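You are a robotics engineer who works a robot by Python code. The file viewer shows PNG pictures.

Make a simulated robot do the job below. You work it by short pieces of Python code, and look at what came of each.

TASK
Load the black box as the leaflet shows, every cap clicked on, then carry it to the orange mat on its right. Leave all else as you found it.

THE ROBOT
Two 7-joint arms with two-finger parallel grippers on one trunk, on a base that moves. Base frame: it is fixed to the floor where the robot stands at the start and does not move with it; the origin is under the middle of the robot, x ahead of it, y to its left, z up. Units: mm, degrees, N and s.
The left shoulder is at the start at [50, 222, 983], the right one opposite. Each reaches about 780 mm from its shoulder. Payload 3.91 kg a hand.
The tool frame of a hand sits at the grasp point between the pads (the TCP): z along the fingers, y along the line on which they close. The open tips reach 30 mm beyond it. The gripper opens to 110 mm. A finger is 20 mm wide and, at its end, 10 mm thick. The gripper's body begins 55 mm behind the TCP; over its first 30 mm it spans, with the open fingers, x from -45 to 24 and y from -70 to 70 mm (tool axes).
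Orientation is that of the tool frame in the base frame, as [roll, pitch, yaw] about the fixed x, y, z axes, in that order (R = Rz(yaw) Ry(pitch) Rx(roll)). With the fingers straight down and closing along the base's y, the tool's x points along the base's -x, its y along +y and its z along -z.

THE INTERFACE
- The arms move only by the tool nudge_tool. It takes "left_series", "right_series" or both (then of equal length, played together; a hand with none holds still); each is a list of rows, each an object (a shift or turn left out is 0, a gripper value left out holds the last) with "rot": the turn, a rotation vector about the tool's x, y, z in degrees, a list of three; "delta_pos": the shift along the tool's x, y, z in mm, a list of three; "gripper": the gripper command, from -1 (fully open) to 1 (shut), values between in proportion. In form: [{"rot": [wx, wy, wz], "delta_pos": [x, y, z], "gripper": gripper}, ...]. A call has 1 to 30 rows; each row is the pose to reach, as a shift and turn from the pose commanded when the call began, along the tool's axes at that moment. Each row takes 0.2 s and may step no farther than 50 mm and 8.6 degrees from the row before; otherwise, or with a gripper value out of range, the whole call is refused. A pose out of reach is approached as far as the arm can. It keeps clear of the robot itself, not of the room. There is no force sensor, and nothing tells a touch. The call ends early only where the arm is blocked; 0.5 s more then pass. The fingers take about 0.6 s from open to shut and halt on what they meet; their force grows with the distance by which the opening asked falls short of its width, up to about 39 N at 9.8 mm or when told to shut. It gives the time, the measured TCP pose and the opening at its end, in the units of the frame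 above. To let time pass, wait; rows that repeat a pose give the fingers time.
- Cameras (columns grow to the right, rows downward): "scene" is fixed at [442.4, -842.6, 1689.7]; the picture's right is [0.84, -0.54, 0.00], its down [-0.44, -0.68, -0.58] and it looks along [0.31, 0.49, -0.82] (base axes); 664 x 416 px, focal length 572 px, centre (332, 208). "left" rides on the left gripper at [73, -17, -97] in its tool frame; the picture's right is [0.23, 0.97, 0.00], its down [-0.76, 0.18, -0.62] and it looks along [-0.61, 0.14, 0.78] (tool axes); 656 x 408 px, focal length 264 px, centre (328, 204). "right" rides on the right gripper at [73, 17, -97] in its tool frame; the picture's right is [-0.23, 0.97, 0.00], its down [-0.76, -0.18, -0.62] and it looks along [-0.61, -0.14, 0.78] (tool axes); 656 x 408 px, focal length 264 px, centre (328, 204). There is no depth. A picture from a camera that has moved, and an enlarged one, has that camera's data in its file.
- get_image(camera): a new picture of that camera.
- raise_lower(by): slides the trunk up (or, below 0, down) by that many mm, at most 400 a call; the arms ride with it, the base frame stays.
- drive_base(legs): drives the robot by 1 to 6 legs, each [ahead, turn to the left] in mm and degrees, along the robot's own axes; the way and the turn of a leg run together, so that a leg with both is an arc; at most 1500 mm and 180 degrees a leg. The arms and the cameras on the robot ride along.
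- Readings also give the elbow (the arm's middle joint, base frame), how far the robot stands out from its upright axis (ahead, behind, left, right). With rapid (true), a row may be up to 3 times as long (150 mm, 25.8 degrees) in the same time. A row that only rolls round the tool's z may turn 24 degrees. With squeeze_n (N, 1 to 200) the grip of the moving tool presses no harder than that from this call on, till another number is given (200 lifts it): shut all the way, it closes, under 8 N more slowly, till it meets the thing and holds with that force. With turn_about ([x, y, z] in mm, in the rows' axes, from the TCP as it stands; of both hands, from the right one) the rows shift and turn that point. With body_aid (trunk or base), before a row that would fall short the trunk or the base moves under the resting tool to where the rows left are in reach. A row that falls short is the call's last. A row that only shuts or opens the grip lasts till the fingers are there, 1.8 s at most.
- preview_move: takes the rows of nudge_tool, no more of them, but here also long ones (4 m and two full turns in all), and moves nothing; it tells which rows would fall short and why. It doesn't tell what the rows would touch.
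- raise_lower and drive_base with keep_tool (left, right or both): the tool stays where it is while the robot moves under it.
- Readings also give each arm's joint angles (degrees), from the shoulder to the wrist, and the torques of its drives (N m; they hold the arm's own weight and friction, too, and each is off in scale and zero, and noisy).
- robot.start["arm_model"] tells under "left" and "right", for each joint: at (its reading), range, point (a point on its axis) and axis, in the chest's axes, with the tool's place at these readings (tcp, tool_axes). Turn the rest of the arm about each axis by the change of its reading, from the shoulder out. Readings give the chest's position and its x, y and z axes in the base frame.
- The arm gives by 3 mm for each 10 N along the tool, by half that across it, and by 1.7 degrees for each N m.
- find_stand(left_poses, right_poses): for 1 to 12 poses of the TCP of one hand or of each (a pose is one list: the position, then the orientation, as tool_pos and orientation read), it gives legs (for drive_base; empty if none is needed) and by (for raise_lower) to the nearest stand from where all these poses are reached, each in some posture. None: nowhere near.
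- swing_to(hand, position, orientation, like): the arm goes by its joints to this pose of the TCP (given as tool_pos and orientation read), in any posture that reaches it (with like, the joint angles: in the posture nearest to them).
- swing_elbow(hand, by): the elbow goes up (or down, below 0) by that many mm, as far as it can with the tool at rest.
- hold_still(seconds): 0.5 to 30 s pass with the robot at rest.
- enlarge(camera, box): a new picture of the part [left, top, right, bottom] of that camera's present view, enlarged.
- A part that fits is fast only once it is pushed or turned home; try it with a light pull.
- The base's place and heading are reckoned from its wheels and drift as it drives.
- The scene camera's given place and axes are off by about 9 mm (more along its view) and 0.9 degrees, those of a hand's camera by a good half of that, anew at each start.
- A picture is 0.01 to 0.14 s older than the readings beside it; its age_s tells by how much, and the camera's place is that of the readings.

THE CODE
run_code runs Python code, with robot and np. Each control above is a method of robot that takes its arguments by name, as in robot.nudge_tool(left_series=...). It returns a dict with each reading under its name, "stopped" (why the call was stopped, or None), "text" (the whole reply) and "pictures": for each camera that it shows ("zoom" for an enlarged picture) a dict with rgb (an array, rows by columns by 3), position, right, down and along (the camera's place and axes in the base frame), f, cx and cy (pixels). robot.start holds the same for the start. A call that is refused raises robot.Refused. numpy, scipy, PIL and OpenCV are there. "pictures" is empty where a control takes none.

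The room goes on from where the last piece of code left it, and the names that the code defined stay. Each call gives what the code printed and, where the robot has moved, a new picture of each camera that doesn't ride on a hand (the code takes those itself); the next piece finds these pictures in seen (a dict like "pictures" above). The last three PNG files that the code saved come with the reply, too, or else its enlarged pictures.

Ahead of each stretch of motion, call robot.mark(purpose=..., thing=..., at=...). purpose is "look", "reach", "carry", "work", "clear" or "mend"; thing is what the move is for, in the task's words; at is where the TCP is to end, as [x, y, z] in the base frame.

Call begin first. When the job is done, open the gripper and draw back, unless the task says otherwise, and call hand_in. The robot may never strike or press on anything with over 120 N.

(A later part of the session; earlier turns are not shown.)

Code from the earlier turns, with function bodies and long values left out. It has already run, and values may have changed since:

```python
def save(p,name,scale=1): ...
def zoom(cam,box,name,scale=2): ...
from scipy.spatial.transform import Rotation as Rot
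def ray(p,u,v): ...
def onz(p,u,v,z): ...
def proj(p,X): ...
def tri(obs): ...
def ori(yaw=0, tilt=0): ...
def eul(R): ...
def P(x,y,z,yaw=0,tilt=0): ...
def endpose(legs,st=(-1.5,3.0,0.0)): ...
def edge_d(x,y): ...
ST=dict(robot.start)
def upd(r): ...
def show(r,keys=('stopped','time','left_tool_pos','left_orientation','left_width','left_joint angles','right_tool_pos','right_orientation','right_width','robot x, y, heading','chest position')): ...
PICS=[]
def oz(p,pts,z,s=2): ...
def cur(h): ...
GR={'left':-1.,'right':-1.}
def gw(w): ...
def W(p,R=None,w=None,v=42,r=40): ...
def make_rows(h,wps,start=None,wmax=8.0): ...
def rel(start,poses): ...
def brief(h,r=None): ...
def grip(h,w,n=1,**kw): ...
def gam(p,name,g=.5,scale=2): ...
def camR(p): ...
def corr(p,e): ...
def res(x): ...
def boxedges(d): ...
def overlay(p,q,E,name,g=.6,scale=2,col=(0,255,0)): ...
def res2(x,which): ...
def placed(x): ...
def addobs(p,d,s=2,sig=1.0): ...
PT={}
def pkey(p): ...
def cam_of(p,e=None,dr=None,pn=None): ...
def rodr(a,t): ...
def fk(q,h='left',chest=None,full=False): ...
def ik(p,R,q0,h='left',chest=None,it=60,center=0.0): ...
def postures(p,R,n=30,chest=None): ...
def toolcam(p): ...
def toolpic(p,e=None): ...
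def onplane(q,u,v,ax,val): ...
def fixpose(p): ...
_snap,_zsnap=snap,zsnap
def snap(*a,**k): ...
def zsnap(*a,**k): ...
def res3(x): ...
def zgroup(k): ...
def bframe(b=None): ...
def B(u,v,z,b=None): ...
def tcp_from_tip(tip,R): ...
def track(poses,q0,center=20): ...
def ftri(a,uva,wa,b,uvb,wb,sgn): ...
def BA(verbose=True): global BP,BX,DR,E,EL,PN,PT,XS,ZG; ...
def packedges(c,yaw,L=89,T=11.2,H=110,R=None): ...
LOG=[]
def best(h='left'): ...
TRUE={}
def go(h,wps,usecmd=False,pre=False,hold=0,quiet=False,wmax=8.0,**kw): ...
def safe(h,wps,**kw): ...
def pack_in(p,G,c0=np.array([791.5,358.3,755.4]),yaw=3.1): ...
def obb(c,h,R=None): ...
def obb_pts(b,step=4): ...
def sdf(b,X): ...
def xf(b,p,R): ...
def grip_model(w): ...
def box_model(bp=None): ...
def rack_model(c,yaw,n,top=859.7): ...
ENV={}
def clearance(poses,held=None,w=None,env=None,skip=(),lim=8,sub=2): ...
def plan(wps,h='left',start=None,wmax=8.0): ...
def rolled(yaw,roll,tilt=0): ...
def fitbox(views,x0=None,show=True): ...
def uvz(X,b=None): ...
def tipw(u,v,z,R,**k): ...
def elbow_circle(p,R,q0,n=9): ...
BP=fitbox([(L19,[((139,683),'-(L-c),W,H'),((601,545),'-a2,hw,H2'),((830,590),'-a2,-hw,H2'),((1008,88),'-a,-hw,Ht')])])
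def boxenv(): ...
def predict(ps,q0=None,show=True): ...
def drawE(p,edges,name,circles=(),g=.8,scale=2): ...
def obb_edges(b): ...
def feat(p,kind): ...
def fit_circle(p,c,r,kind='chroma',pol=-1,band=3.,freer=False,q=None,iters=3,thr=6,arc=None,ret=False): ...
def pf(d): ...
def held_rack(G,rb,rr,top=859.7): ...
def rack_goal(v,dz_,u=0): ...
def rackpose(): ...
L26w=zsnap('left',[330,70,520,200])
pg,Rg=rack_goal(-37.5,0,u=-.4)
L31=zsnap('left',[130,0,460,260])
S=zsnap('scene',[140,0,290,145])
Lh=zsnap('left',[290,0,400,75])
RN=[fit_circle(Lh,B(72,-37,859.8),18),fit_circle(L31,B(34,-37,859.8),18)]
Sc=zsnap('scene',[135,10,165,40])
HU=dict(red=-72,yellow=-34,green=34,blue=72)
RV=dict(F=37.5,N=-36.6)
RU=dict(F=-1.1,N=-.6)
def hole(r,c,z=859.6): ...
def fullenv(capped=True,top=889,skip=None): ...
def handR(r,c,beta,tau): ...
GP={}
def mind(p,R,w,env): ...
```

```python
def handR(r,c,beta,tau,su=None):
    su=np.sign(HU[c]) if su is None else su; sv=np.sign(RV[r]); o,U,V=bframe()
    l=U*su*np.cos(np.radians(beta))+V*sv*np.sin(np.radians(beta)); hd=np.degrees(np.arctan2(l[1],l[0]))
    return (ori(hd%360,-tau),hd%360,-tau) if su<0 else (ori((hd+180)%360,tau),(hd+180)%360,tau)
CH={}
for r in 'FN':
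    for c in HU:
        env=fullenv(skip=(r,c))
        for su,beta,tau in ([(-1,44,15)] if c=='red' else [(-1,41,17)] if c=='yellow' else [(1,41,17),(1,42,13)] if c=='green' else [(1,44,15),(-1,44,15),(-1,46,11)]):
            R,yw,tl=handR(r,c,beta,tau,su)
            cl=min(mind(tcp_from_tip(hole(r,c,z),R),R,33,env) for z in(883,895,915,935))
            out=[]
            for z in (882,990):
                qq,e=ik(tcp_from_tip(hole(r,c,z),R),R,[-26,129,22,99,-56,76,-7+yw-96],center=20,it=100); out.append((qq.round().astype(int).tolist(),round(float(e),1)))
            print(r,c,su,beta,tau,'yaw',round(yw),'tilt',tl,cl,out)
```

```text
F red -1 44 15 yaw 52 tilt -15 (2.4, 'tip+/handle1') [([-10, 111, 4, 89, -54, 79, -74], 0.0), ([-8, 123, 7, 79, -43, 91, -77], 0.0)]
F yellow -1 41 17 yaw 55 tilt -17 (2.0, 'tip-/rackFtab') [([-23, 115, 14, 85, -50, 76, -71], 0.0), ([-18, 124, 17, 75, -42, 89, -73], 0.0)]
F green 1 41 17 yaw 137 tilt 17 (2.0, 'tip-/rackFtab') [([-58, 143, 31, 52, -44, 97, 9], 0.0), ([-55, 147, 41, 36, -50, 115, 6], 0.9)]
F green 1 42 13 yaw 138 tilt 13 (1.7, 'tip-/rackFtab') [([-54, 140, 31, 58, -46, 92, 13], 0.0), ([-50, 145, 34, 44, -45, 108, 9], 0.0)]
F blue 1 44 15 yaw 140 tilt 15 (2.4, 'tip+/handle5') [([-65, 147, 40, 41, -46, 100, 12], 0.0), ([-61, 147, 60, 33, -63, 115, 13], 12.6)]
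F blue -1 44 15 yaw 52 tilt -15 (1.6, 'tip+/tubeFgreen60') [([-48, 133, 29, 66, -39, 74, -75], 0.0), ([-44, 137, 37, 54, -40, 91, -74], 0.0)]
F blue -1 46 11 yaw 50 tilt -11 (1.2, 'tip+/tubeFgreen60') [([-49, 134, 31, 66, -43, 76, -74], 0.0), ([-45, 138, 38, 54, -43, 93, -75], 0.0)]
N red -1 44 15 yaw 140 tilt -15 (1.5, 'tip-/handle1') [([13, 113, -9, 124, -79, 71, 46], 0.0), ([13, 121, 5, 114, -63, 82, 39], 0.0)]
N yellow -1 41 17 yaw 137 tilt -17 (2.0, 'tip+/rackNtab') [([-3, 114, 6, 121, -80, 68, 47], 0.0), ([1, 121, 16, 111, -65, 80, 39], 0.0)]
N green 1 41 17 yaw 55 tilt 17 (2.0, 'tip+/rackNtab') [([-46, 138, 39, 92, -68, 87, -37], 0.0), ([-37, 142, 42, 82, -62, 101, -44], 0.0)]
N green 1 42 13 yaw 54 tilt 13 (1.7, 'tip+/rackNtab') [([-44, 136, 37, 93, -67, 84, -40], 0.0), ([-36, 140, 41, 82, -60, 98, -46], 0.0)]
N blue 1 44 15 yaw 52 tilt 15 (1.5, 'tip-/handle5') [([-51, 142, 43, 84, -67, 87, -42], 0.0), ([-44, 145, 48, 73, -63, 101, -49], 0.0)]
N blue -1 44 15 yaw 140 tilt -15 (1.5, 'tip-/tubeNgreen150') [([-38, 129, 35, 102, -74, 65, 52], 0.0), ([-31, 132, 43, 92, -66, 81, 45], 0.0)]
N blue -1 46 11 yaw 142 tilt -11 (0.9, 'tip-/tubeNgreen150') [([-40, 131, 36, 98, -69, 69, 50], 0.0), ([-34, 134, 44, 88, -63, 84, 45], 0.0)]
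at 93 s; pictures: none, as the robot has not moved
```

```python
CH={('F','red'):(52.5,-15),('F','yellow'):(55,-17),('F','green'):(138,13),('F','blue'):(53,-15),('N','red'):(140.5,-16),('N','yellow'):(137.3,-17),('N','green'):(55,16),('N','blue'):(139.5,-15)}
b=best(); print(b[0]-TRUE['left'][0],(b[1]*TRUE['left'][1].inv()).as_rotvec(degrees=True))
EST=[b[0]*.5+.5*(TRUE['left'][0]+[-1.2,2.6,1.0]),b[1]]
def mv(wps,gain=.4,check=True,quiet=False,env=None,held=None,w=None,wmax=8.0,hold=0,**kw):
    # left arm; starts from a running estimate of the commanded pose
    st,poses=make_rows('left',wps,(EST[0],EST[1]),wmax); poses=poses+[poses[-1]]*hold
    if check:
        r=robot.preview_move(left_series=rel(st,poses[:30]))
        if 'every row is in reach' not in r['text']: print(r['text']); raise RuntimeError('not in reach')
    while poses:
        part,poses=poses[:30],poses[30:]
        r=upd(robot.nudge_tool(left_series=rel(st,part),**kw)); st=part[-1][:2]; GR['left']=part[-1][2]; EST[0],EST[1]=st
        if r['stopped']: print('STOPPED',r['text']); raise RuntimeError('stopped')
    b=best(); err=b[0]-st[0]; er=(b[1]*st[1].inv()).as_rotvec()
    EST[0]=st[0]+gain*err; EST[1]=Rot.from_rotvec(gain*er)*st[1]
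    LOG.append(dict(aim=st[0],got=b[0],err=err,er=np.degrees(er),q=ST['left_joint angles']))
    if not quiet: print('t',r['time'],'at',b[0].round(1),'err',err.round(1),np.degrees(er).round(1),'w',ST['left_width'],'q',np.round(ST['left_joint angles']).astype(int),'elbow z',ST['left_elbow'][2])
    return b
def eplan(wps): return make_rows('left',wps,(EST[0],EST[1]))[1]
def T(tip,R,**k): return W(tcp_from_tip(tip,R),R,**k)
def tipnow(b=None):
    b=b or best(); return b[0]+b[1].apply([0,0,30])
def zat(X,half=45,aspect=1.6):
    # enlarged left picture round a point
    q=cam_of(snap('left')); PICS.pop(); uv=proj(q,X); d=(np.array(X)-q['position'])@q['along']; h=max(35,half*q['f']/d); w_=h*aspect
    x0=np.clip(uv[0]-w_,0,max(0,656-2*w_)); y0=np.clip(uv[1]-h,0,max(0,408-2*h))
    return zsnap('left',[x0,y0,min(656,x0+2*w_),min(408,y0+2*h)])
TUBE={f't{i}':np.array([*PT[f't{i}'][:2],866.]) for i in range(8)}
DONE=[]
def env_now(skip=None):
    e={k:v for k,v in fullenv(capped=False,top=887).items() if not k.startswith('tube') or any(k.startswith(f'tube{r}{c}') for r,c in DONE if (r,c)!=skip)}
    for k,c in TUBE.items():
        if k!=skip:
            for a in (0,45): e[f'{k}_{a}']=obb([c[0],c[1],811],[10.5,10.5,55],Rot.from_euler('z',a,degrees=True))
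    e['stand']=obb([774,581,770],[60,98,15],Rot.from_euler('z',3,degrees=True)); e['tray']=ENV['tray']
    return e
R=ori(*CH[('F','red')]); c=TUBE['t0']; o,U,V=bframe(); tp=tipnow()
wp=[W(b[0]+[0,0,45]-V*1,w=20,v=30,r=15),T(B(-70,-62,975),ori(85,-5),w=30,r=50),T(c+[0,0,85],R,w=36,r=40),T(c+[0,0,25],R,v=30)]
ps=eplan(wp); clearance(ps[1:],None,env=env_now(),lim=8); predict(ps)
robot.mark(purpose='reach',thing='red tube',at=tcp_from_tip(c-[0,0,14],R).round().tolist())
mv(wp)
p=zat(c,40); d=fit_circle(p,c,9.9,kind='lum',pol=1); print(pf(d)); drawE(p,[],'a.png',[(d['c'],9.9),(d['c'],12)])
```

```text
[-2.32858373  2.10031306  0.31433074] [-0.10865561 -0.06495031  0.04266603]
13 rows; near: []
   own: end q [  76.  129.  -71.   88.  -67.  103. -108.] max err 0.0 min elbow z 1060.0 max j6 109
t 96.6 at [745.4 516.5 919.7] err [ 1.4  0.5 -0.3] [0.1 0.4 0. ] w 35.5 q [  66  130  -70   88  -61   97 -111] elbow z 1091.0
([740.13, 509.59, 866.0], 9.9, 90, 0.03)
at 97 s; pictures: scene, a.png
```

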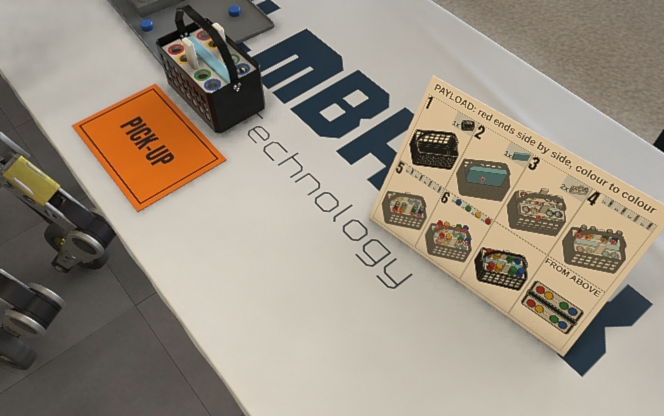

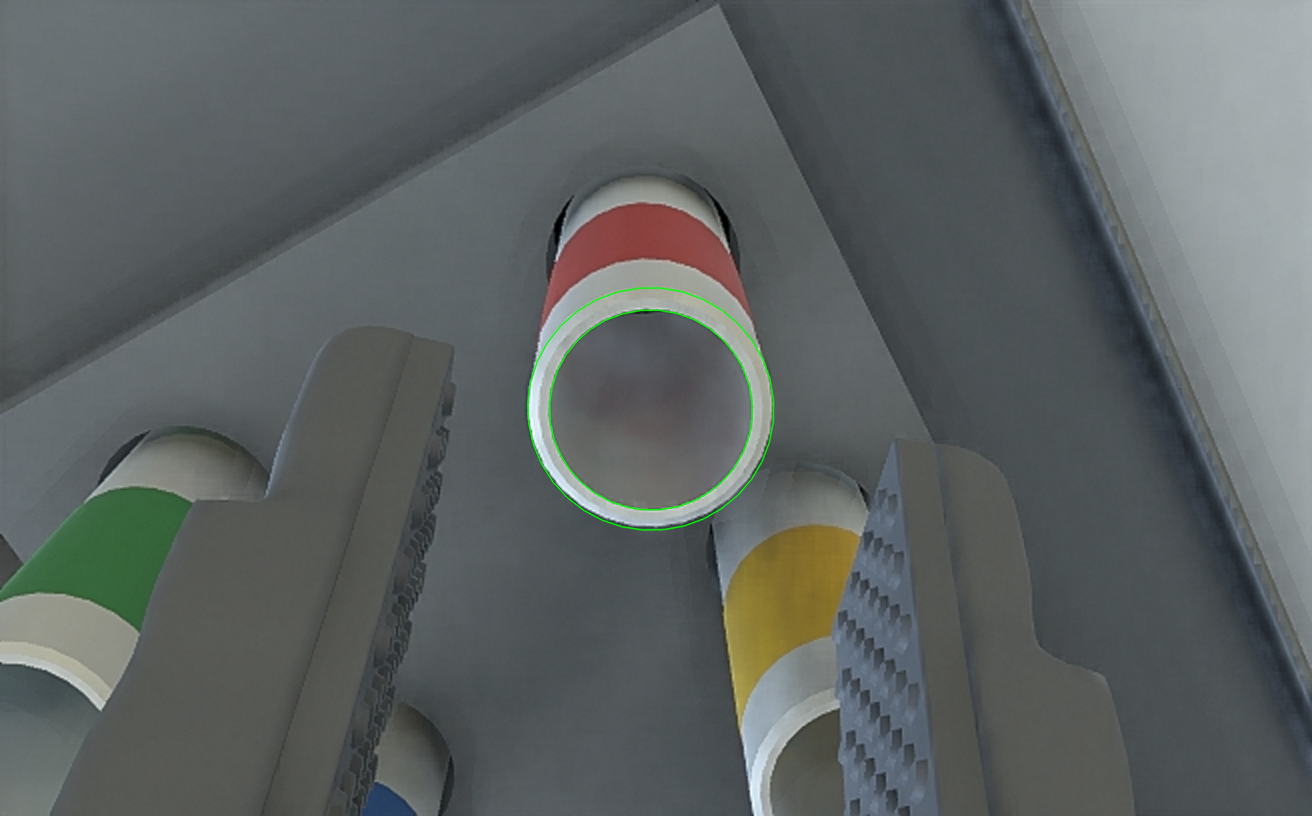

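```python
import inspect
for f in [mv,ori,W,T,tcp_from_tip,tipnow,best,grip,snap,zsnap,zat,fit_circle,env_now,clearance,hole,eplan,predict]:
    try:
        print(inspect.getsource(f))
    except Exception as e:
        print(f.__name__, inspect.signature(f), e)
print({k:v for k,v in ST.items() if k not in('pictures','text')})
print(EST,TUBE,DONE)
```

```text
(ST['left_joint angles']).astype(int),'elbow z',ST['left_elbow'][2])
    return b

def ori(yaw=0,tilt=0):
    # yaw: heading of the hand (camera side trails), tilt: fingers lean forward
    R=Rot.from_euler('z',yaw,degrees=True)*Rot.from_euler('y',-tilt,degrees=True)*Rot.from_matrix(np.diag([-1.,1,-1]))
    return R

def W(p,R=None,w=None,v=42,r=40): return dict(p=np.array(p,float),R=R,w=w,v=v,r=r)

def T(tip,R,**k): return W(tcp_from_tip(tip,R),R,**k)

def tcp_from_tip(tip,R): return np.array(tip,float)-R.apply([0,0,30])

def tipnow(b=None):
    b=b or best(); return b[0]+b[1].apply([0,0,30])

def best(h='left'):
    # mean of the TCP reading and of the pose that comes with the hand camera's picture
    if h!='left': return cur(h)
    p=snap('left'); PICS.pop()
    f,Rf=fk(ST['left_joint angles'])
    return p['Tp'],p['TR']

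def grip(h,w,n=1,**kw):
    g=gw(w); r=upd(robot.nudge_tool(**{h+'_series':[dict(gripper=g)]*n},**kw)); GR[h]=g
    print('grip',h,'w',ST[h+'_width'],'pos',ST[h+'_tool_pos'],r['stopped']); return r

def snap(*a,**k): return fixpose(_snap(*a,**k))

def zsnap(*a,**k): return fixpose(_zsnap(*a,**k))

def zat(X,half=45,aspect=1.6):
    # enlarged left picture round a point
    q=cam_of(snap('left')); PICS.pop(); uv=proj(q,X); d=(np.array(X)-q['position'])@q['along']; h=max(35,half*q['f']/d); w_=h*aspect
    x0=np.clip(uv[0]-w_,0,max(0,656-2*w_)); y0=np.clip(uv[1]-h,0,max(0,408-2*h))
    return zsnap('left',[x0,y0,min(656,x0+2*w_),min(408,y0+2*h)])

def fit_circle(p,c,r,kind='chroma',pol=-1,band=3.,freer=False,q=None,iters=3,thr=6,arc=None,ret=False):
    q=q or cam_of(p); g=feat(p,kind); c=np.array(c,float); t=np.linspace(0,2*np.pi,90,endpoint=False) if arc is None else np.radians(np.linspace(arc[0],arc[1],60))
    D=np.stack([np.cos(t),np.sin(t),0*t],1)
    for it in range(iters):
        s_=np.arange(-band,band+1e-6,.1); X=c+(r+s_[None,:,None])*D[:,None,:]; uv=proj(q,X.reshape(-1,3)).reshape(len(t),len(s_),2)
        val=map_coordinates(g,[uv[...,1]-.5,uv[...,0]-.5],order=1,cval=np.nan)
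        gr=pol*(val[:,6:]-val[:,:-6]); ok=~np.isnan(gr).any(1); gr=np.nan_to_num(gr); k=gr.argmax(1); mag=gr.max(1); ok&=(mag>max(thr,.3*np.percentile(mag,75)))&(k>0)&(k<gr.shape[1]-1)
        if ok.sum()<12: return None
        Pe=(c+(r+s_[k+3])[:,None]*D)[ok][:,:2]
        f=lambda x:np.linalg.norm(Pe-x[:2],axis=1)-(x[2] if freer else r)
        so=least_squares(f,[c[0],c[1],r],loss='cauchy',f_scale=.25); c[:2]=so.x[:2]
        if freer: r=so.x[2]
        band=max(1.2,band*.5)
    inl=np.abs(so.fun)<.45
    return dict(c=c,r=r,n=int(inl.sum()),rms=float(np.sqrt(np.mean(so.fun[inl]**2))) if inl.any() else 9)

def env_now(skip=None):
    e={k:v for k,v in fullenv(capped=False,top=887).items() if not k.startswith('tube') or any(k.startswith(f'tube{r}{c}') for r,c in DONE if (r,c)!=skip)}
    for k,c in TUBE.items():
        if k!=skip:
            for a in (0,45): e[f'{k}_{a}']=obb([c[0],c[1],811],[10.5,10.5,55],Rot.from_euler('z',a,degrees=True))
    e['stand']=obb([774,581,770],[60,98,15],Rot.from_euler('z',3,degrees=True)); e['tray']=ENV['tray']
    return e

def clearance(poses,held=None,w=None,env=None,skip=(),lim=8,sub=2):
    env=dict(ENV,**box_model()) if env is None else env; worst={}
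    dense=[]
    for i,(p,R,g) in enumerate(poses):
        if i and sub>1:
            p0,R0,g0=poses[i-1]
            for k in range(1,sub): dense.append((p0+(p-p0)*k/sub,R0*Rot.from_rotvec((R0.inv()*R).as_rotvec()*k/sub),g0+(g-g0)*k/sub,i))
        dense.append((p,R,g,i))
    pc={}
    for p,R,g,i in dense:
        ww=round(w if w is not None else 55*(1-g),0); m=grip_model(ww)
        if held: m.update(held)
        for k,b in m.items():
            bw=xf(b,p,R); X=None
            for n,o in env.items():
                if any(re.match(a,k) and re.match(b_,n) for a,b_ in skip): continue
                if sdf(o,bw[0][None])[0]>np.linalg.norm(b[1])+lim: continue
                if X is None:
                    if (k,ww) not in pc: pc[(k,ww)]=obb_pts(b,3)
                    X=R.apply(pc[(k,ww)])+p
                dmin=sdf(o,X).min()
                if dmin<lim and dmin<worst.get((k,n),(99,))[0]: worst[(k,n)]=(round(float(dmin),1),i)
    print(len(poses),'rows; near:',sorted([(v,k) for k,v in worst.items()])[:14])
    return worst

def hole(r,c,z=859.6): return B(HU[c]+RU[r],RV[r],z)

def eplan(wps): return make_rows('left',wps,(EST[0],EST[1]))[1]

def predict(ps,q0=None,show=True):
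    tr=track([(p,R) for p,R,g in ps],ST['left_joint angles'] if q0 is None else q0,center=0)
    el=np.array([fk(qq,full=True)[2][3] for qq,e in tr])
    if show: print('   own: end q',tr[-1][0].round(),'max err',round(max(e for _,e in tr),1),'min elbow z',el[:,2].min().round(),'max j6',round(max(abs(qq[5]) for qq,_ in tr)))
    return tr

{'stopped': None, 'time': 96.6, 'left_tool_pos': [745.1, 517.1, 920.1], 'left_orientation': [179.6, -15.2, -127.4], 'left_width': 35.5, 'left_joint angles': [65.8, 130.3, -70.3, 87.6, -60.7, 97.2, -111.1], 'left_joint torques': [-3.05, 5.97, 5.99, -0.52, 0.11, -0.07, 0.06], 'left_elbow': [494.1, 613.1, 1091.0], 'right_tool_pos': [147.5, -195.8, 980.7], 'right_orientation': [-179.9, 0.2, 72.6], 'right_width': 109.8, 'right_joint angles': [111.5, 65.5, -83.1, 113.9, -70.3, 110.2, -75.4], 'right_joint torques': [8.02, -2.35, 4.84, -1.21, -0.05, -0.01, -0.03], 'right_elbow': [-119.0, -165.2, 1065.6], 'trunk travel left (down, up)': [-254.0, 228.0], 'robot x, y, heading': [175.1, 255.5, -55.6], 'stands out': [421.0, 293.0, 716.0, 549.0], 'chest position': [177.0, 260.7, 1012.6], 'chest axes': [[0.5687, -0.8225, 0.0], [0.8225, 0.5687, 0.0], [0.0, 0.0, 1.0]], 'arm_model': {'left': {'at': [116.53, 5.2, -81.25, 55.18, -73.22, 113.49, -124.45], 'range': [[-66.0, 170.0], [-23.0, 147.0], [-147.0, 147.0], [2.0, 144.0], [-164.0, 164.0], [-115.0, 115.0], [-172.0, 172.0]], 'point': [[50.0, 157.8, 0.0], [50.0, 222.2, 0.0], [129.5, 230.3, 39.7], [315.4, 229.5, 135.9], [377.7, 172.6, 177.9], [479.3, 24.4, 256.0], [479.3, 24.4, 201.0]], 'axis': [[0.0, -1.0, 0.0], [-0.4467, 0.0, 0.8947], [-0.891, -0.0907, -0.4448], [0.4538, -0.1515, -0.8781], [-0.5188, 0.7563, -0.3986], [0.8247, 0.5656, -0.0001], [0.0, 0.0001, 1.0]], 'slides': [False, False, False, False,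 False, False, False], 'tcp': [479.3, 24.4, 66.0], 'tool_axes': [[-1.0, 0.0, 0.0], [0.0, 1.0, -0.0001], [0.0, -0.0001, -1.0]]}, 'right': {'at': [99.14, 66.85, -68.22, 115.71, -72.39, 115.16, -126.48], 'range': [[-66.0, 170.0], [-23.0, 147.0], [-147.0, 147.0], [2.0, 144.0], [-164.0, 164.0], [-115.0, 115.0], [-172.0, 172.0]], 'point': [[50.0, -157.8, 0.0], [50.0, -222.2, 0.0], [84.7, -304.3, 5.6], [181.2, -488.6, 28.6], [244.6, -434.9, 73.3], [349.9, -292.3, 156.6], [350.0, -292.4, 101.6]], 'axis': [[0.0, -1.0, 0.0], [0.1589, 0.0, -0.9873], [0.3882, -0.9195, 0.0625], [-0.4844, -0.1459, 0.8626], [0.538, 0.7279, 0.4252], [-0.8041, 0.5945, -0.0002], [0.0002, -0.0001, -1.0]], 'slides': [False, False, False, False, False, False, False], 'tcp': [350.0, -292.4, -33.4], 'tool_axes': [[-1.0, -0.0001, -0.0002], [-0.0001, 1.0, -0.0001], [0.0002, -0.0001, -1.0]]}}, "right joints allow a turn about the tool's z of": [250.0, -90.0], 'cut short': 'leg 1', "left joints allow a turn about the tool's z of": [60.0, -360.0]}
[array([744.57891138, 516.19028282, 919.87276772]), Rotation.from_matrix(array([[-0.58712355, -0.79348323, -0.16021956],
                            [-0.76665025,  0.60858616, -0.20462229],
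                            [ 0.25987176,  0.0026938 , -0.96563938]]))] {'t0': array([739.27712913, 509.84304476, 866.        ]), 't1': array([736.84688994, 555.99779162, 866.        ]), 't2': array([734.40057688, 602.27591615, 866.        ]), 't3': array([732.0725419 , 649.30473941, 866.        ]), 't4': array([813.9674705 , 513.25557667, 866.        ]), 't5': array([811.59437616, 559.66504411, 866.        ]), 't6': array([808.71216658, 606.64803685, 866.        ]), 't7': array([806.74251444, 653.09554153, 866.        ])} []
at 97 s; pictures: none, as the robot has not moved
```

```python
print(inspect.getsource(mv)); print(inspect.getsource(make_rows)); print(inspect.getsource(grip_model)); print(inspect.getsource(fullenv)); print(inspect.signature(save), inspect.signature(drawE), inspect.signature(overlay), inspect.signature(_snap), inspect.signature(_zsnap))
p=snap('left','L30')
p=zsnap('scene',[100,0,300,125],'S30')
```

```text
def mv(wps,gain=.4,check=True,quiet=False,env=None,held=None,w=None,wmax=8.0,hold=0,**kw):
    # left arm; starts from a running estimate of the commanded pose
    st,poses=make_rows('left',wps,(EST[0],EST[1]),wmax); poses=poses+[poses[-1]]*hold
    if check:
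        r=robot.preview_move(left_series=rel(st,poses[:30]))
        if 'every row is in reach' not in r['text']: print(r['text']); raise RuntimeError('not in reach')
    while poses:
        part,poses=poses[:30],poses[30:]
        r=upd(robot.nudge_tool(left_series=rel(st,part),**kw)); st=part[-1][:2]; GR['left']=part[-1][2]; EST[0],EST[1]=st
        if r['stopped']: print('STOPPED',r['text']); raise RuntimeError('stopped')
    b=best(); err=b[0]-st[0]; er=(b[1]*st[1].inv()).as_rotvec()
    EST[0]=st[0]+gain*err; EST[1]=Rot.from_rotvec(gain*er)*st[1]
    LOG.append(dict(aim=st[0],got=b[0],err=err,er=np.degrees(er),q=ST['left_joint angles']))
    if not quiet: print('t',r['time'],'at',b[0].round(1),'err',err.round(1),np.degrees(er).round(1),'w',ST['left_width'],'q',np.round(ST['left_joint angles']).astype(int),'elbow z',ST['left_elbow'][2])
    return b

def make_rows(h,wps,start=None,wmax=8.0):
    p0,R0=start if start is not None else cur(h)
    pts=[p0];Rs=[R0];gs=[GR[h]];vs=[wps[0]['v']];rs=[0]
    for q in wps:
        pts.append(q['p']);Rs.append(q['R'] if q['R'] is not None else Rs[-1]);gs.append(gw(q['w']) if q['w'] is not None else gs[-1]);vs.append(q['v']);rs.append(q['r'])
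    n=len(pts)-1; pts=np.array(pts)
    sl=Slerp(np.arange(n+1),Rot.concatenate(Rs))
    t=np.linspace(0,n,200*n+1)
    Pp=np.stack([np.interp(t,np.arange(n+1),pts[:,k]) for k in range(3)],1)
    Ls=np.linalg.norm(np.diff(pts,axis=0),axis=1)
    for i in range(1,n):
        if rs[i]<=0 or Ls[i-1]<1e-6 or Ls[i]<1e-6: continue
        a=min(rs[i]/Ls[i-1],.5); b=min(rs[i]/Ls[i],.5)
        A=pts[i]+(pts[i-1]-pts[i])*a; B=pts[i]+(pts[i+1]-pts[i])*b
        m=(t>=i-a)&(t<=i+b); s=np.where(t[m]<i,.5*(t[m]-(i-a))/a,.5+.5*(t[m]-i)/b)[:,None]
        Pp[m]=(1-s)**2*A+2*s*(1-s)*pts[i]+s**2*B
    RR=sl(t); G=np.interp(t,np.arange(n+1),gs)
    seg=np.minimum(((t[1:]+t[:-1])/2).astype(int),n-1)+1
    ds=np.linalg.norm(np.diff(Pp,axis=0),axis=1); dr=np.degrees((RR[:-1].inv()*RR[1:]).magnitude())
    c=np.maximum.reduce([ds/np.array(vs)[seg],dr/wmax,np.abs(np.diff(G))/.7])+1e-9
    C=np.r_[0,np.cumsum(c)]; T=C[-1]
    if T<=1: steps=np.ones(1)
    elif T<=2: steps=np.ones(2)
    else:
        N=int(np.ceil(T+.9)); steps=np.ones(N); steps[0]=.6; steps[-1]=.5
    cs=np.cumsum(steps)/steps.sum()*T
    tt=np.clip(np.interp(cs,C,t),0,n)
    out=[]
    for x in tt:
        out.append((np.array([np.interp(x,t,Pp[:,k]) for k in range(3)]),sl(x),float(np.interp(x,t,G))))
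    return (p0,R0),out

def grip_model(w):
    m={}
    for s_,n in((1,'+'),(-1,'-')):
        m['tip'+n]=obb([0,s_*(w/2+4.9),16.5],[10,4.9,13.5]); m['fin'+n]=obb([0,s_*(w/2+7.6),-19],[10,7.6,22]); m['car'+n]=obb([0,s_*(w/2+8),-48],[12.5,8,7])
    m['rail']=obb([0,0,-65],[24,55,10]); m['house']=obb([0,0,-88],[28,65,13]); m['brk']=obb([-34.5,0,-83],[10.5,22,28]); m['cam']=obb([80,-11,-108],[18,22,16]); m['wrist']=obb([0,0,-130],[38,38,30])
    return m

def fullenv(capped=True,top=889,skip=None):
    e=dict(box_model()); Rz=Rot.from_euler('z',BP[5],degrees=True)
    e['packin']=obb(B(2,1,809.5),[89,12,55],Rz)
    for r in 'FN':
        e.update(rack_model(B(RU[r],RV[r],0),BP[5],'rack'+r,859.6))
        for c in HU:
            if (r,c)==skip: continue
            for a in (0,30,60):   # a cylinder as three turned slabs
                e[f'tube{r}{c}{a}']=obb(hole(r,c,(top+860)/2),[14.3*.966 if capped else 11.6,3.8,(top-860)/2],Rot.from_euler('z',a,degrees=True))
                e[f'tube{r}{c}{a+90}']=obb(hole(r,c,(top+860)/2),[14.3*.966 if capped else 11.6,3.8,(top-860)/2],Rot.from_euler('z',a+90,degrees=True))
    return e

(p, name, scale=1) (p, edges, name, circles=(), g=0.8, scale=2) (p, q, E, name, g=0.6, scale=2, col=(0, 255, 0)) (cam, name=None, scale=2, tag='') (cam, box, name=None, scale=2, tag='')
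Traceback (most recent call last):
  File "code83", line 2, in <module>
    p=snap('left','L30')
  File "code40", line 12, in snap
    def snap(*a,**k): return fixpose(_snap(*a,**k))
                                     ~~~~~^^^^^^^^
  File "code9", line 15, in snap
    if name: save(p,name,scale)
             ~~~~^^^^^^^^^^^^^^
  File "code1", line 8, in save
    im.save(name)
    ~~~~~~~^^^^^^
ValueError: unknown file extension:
at 97 s; pictures: none, as the robot has not moved
```

```python
p=snap('left','L30.png')
p2=zsnap('scene',[100,0,300,125],'S30.png')
p3=snap('scene','S30w.png')
```

```text
at 97 s; pictures: L30.png, S30.png, S30w.png
```

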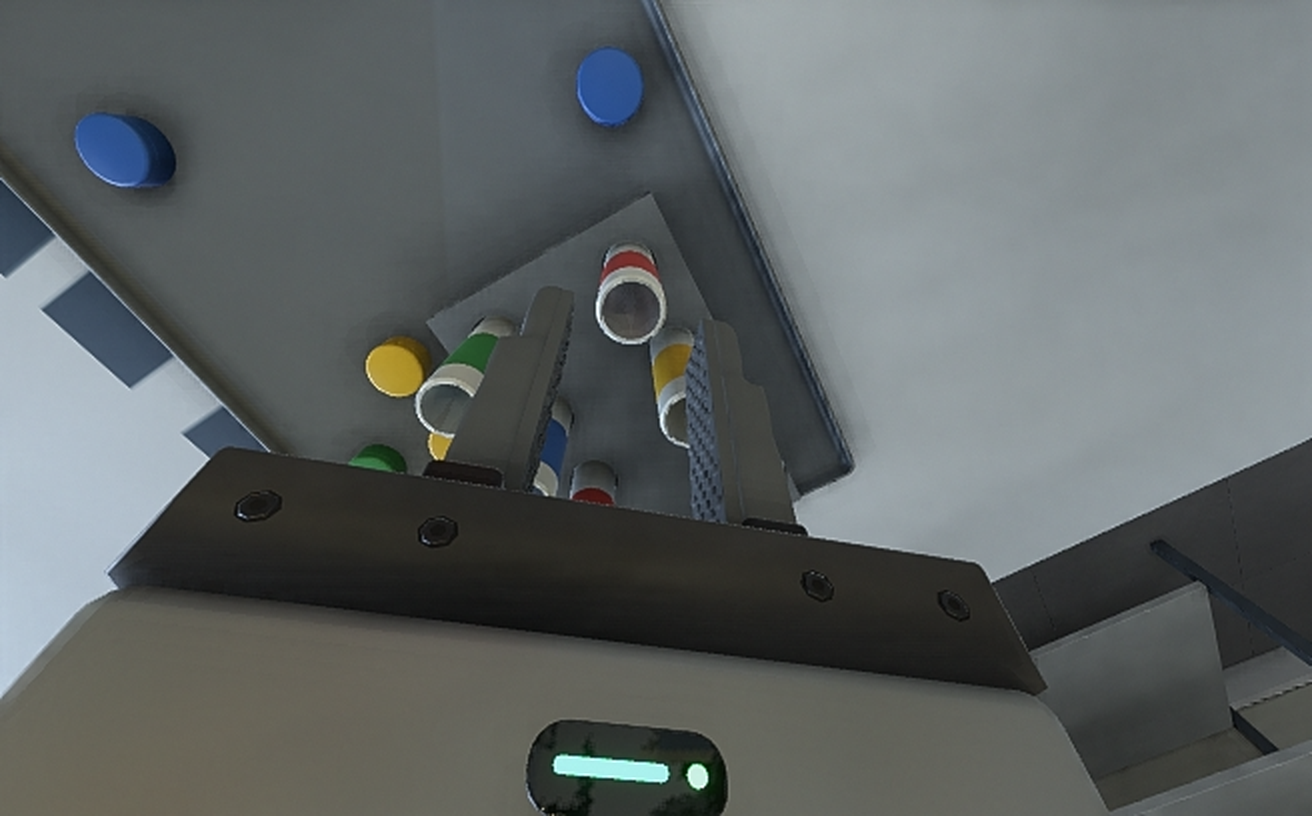

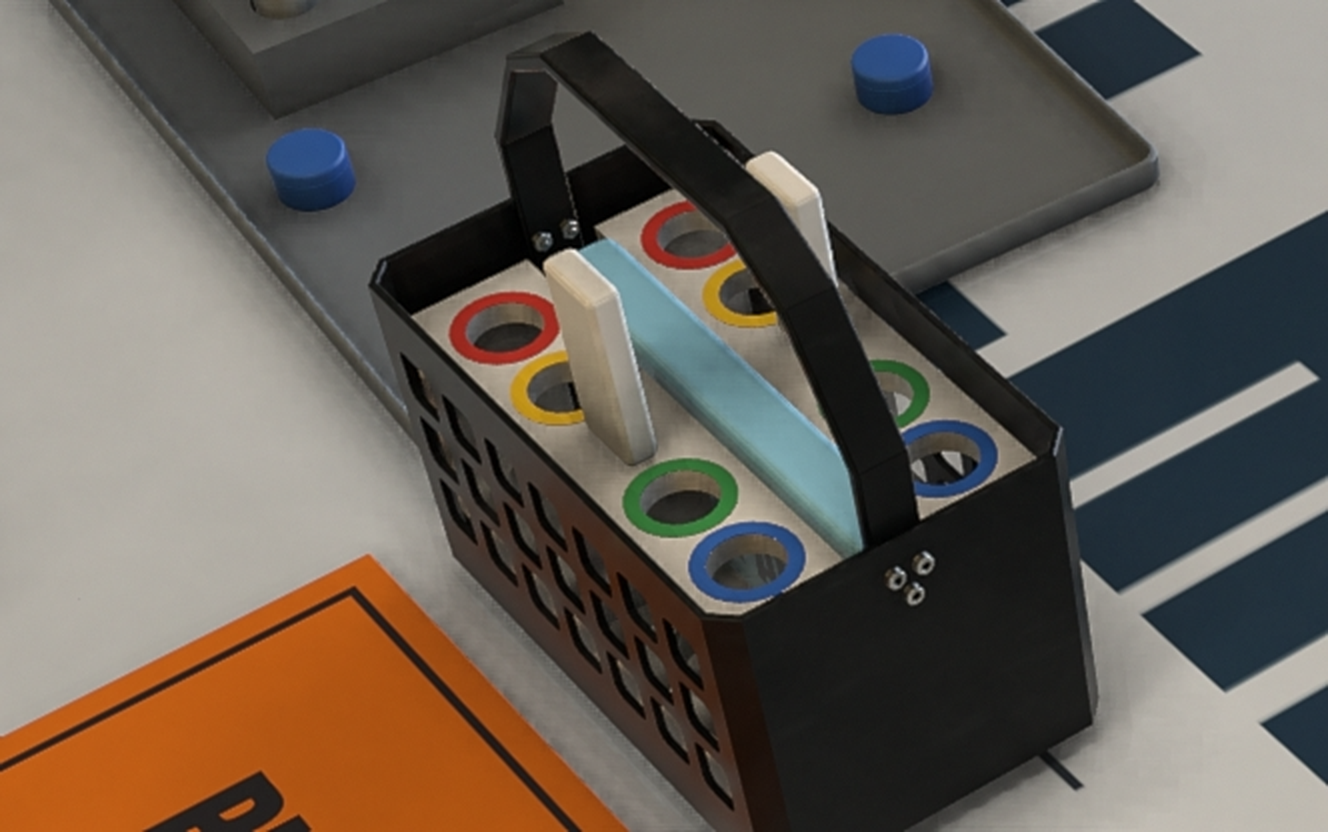

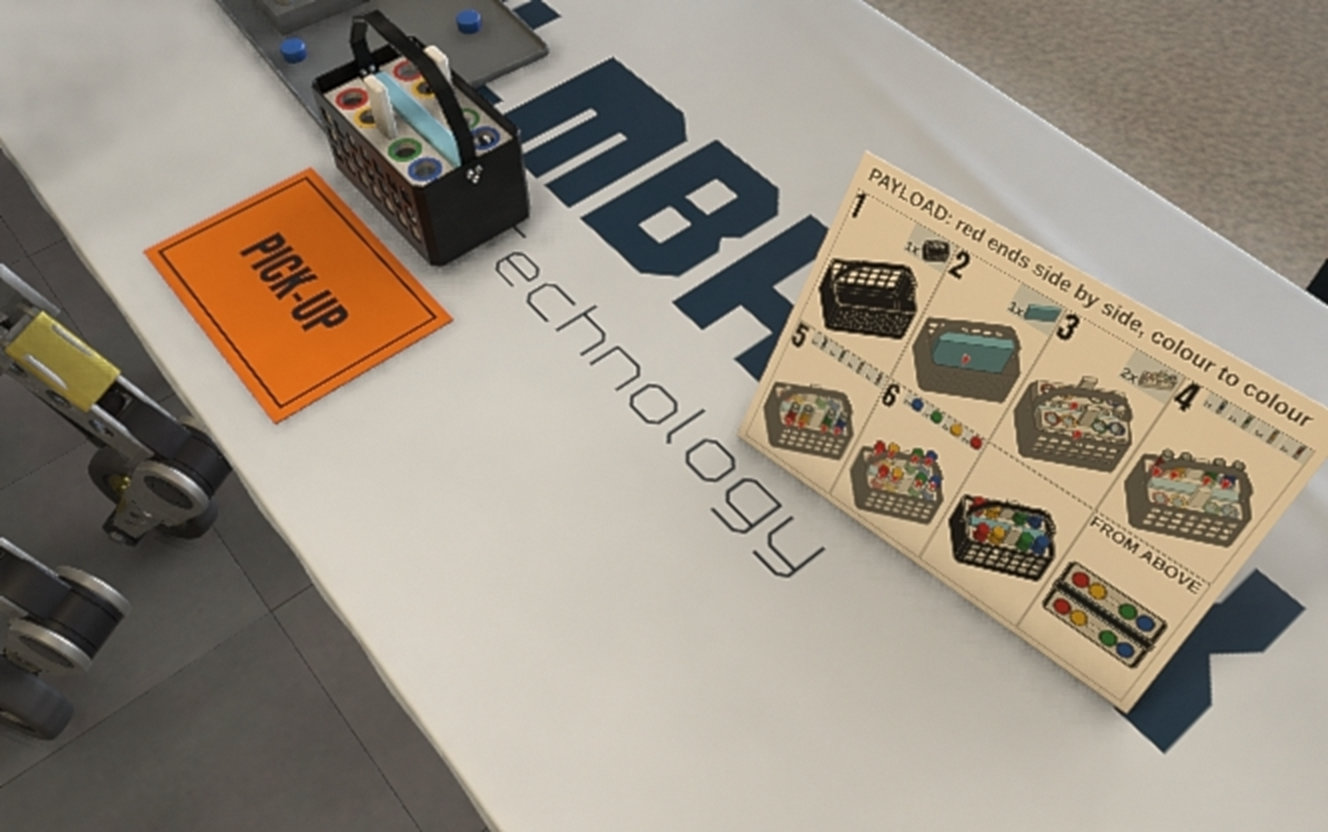

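```python
R=ori(52.5,-15)
tip=np.array([740.1,509.6,852.])
robot.mark(purpose='reach',thing='red tube',at=list(tcp_from_tip(tip,R)))
b=mv([T(tip,R,v=20)],gain=.3)
print('tip',tipnow(b).round(1))
p=zat([740.1,509.6,866],35); f=fit_circle(p,[740.1,509.6,866],9.9,kind='lum',pol=1); print(f)
drawE(p,[],'L31.png',circles=[(f['c'],9.9)])
```

```text
t 97.4 at [746.8 515.5 881.9] err [ 2.  -0.3  1. ] [-0.1 -0.1  0. ] w 35.5 q [  68  130  -77   90  -62   91 -112] elbow z 1083.1
tip [742.2 509.2 853. ]
{'c': array([740.64383189, 509.05867517, 866.        ]), 'r': 9.9, 'n': 88, 'rms': 0.05528401213857783}
at 97 s; pictures: scene, L31.png
```

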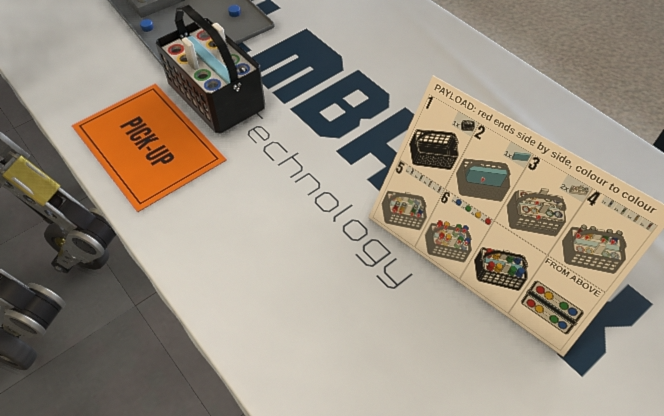

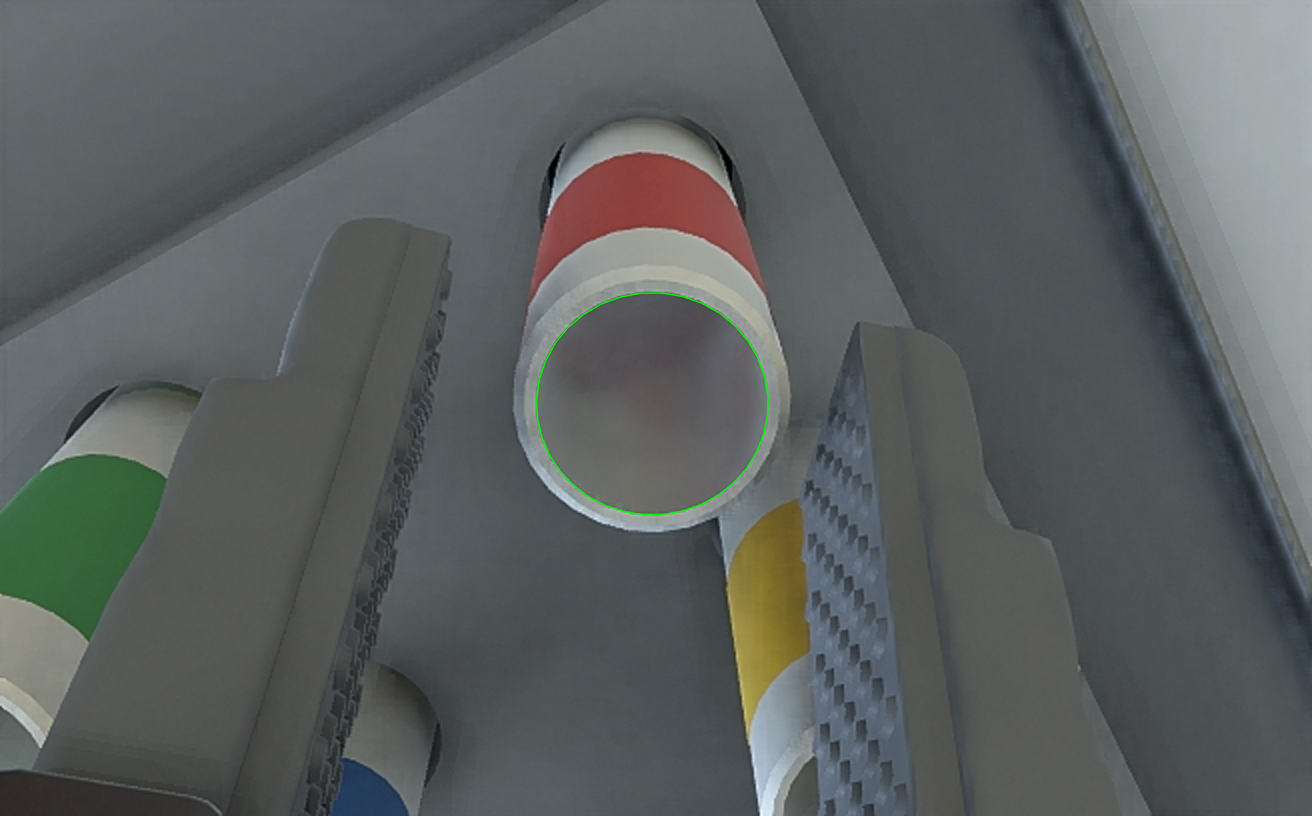

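```python
print(fit_circle(p,f['c'],9.9,kind='lum',pol=1,freer=True))
print('in tool',p['TR'].inv().apply(f['c']-p['Tp']).round(2))
robot.mark(purpose='reach',thing='red tube',at=list(tcp_from_tip(tip,R)))
r=upd(robot.nudge_tool(left_series=[dict(gripper=1)],squeeze_n=12)); GR['left']=1; print(r['time'],r['left_width'],r['stopped'])
p=zat([740.1,509.6,866],35); f=fit_circle(p,f['c'],9.9,kind='lum',pol=1); print(f)
print('in tool',p['TR'].inv().apply(f['c']-p['Tp']).round(2), p['Tp'])
drawE(p,[],'L32.png',circles=[(f['c'],9.9)])
```

```text
{'c': array([740.64431985, 509.05747222, 866.        ]), 'r': np.float64(9.891986202056223), 'n': 88, 'rms': 0.05297348221148544}
in tool [ 4.41  1.05 17.69]
98.6 23.1 None
{'c': array([741.63669115, 508.32107429, 866.        ]), 'r': 9.9, 'n': 54, 'rms': 0.07026866016972165}
in tool [ 4.3  -0.18 17.56] [746.75478689 515.37185867 881.84674571]
at 99 s; pictures: scene, L32.png
```

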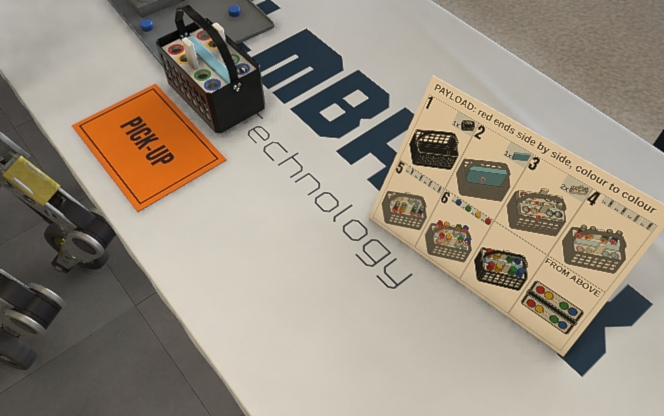

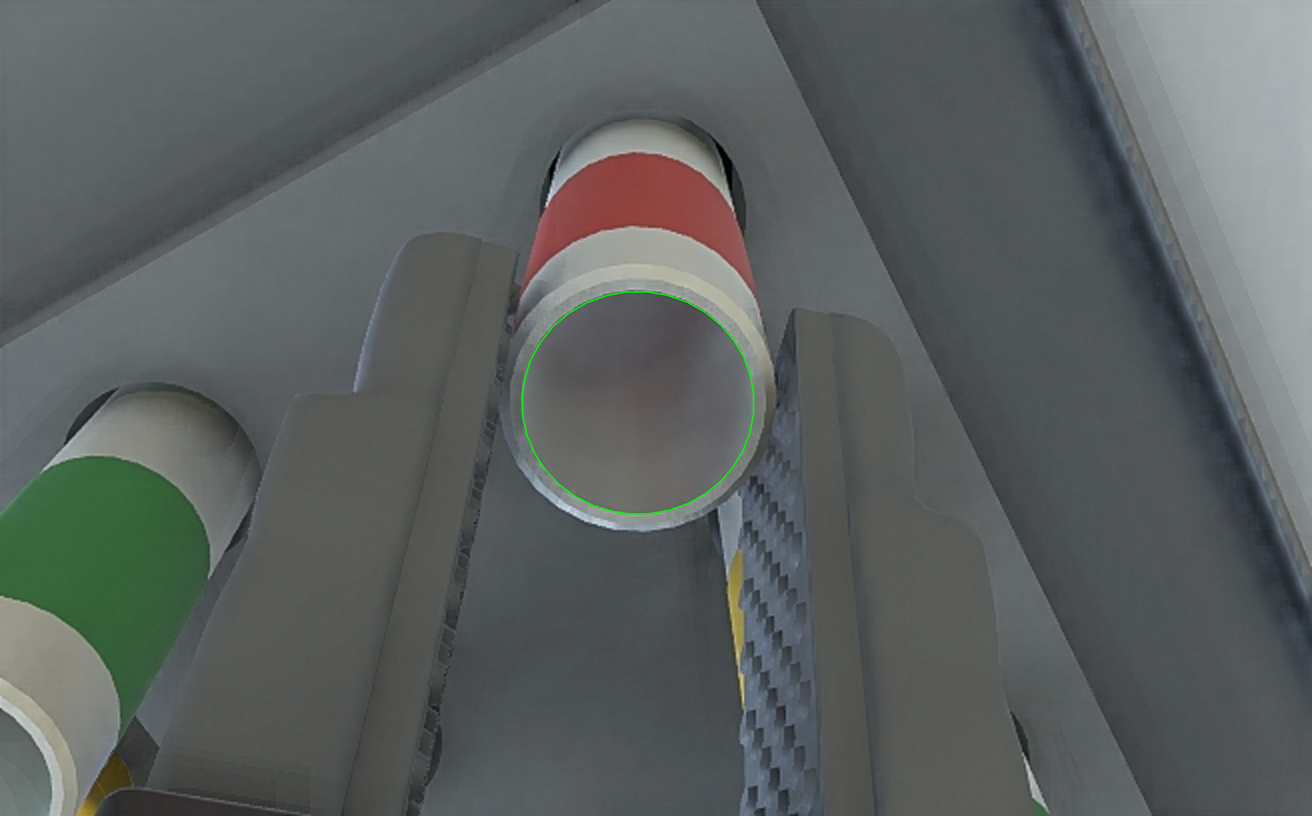

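```python
PREF={'t0':p}
RIM_T=p['TR'].inv().apply(f['c']-p['Tp']); AX_T=p['TR'].inv().apply([0,0,-1.]); TL=110
def tube_held(rim,ax,L=110):
    z=ax/np.linalg.norm(ax); y=np.array([0,1.,0]); x=np.cross(y,z); x/=np.linalg.norm(x); y=np.cross(z,x); Rr=Rot.from_matrix(np.stack([x,y,z],1))
    return {f'tube{a}':obb(rim+z*L/2,[11.1,4.6,L/2],Rr*Rot.from_euler('z',a,degrees=True)) for a in (0,45,90,135)}
def RW(rim,R,**k): return W(np.array(rim,float)-R.apply(RIM_T),R,**k)
H=hole('F','red'); print(H,RIM_T,AX_T)
Rh=ori(*CH[('F','red')])
r0=EST[0]+EST[1].apply(RIM_T)
wps=[RW([r0[0],r0[1],930],Rh,v=35,r=25),RW([r0[0]+10,r0[1]-90,1003],Rh,v=46,r=50),RW([H[0]+2,H[1]+25,1003],Rh,v=46,r=20),RW([H[0],H[1],1000],Rh,v=25,r=8),RW([H[0],H[1],976],Rh,v=18)]
ps=eplan(wps); predict(ps)
_=clearance(ps,tube_held(RIM_T,AX_T),23,env=env_now('t0'),skip=[('tube','stand'),('tube','tray')],lim=14)
for q in ps: print((q[0]+q[1].apply(RIM_T)).round(0),end=' ')
```

```text
[779.15142158 198.25363132 859.6       ] [ 4.30319811 -0.17924873 17.56354663] [-0.25925683  0.0030951   0.96580346]
   own: end q [-10. 115.  14.  82. -52.  92. -72.] max err 0.0 min elbow z 1088.0 max j6 106
12 rows; near: [((6.4, 11), ('tube0', 'rackF')), ((6.4, 11), ('tube135', 'rackF')), ((6.4, 11), ('tube45', 'rackF')), ((6.4, 11), ('tube90', 'rackF')), ((13.2, 11), ('tube45', 'packin')), ((13.2, 11), ('tube90', 'packin')), ((13.4, 11), ('tube0', 'packin')), ((13.7, 0), ('tip+', 't1_45'))]
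[740. 509. 886.] [740. 507. 920.] [743. 482. 952.] [747. 447. 979.] [752. 407. 998.] [ 759.  363. 1003.] [ 766.  319. 1003.] [ 773.  275. 1003.] [ 780.  231. 1003.] [ 780.  204. 1001.] [779. 198. 985.] [779. 198. 976.]
at 99 s; pictures: none, as the robot has not moved
```

```python
wps[0]=RW([r0[0],r0[1],940],Rh,v=35,r=25)
robot.mark(purpose='carry',thing='red tube',at=list(wps[-1]['p']+[0,0,-80]))
b=mv(wps,gain=.3)
rim=b[0]+b[1].apply(RIM_T); print('rim',rim.round(1),'bottom',(rim+b[1].apply(AX_T)*110).round(1))
p=zat(rim,35); save(p,'L33.png',2)
pw=snap('left','L33w.png')
ps_=zsnap('scene',[150,0,270,75],'S33.png')
```

```text
t 101.4 at [783.7 205.4 992.6] err [-0.6  0.1  0.8] [-0.1 -0.1 -0. ] w 23.0 q [ -7 122   4  82 -44  86 -77] elbow z 1162.9
rim [778.6 198.3 976.8] bottom [778.6 198.4 866.8]
at 101 s; pictures: scene, L33.png, L33w.png, S33.png
```

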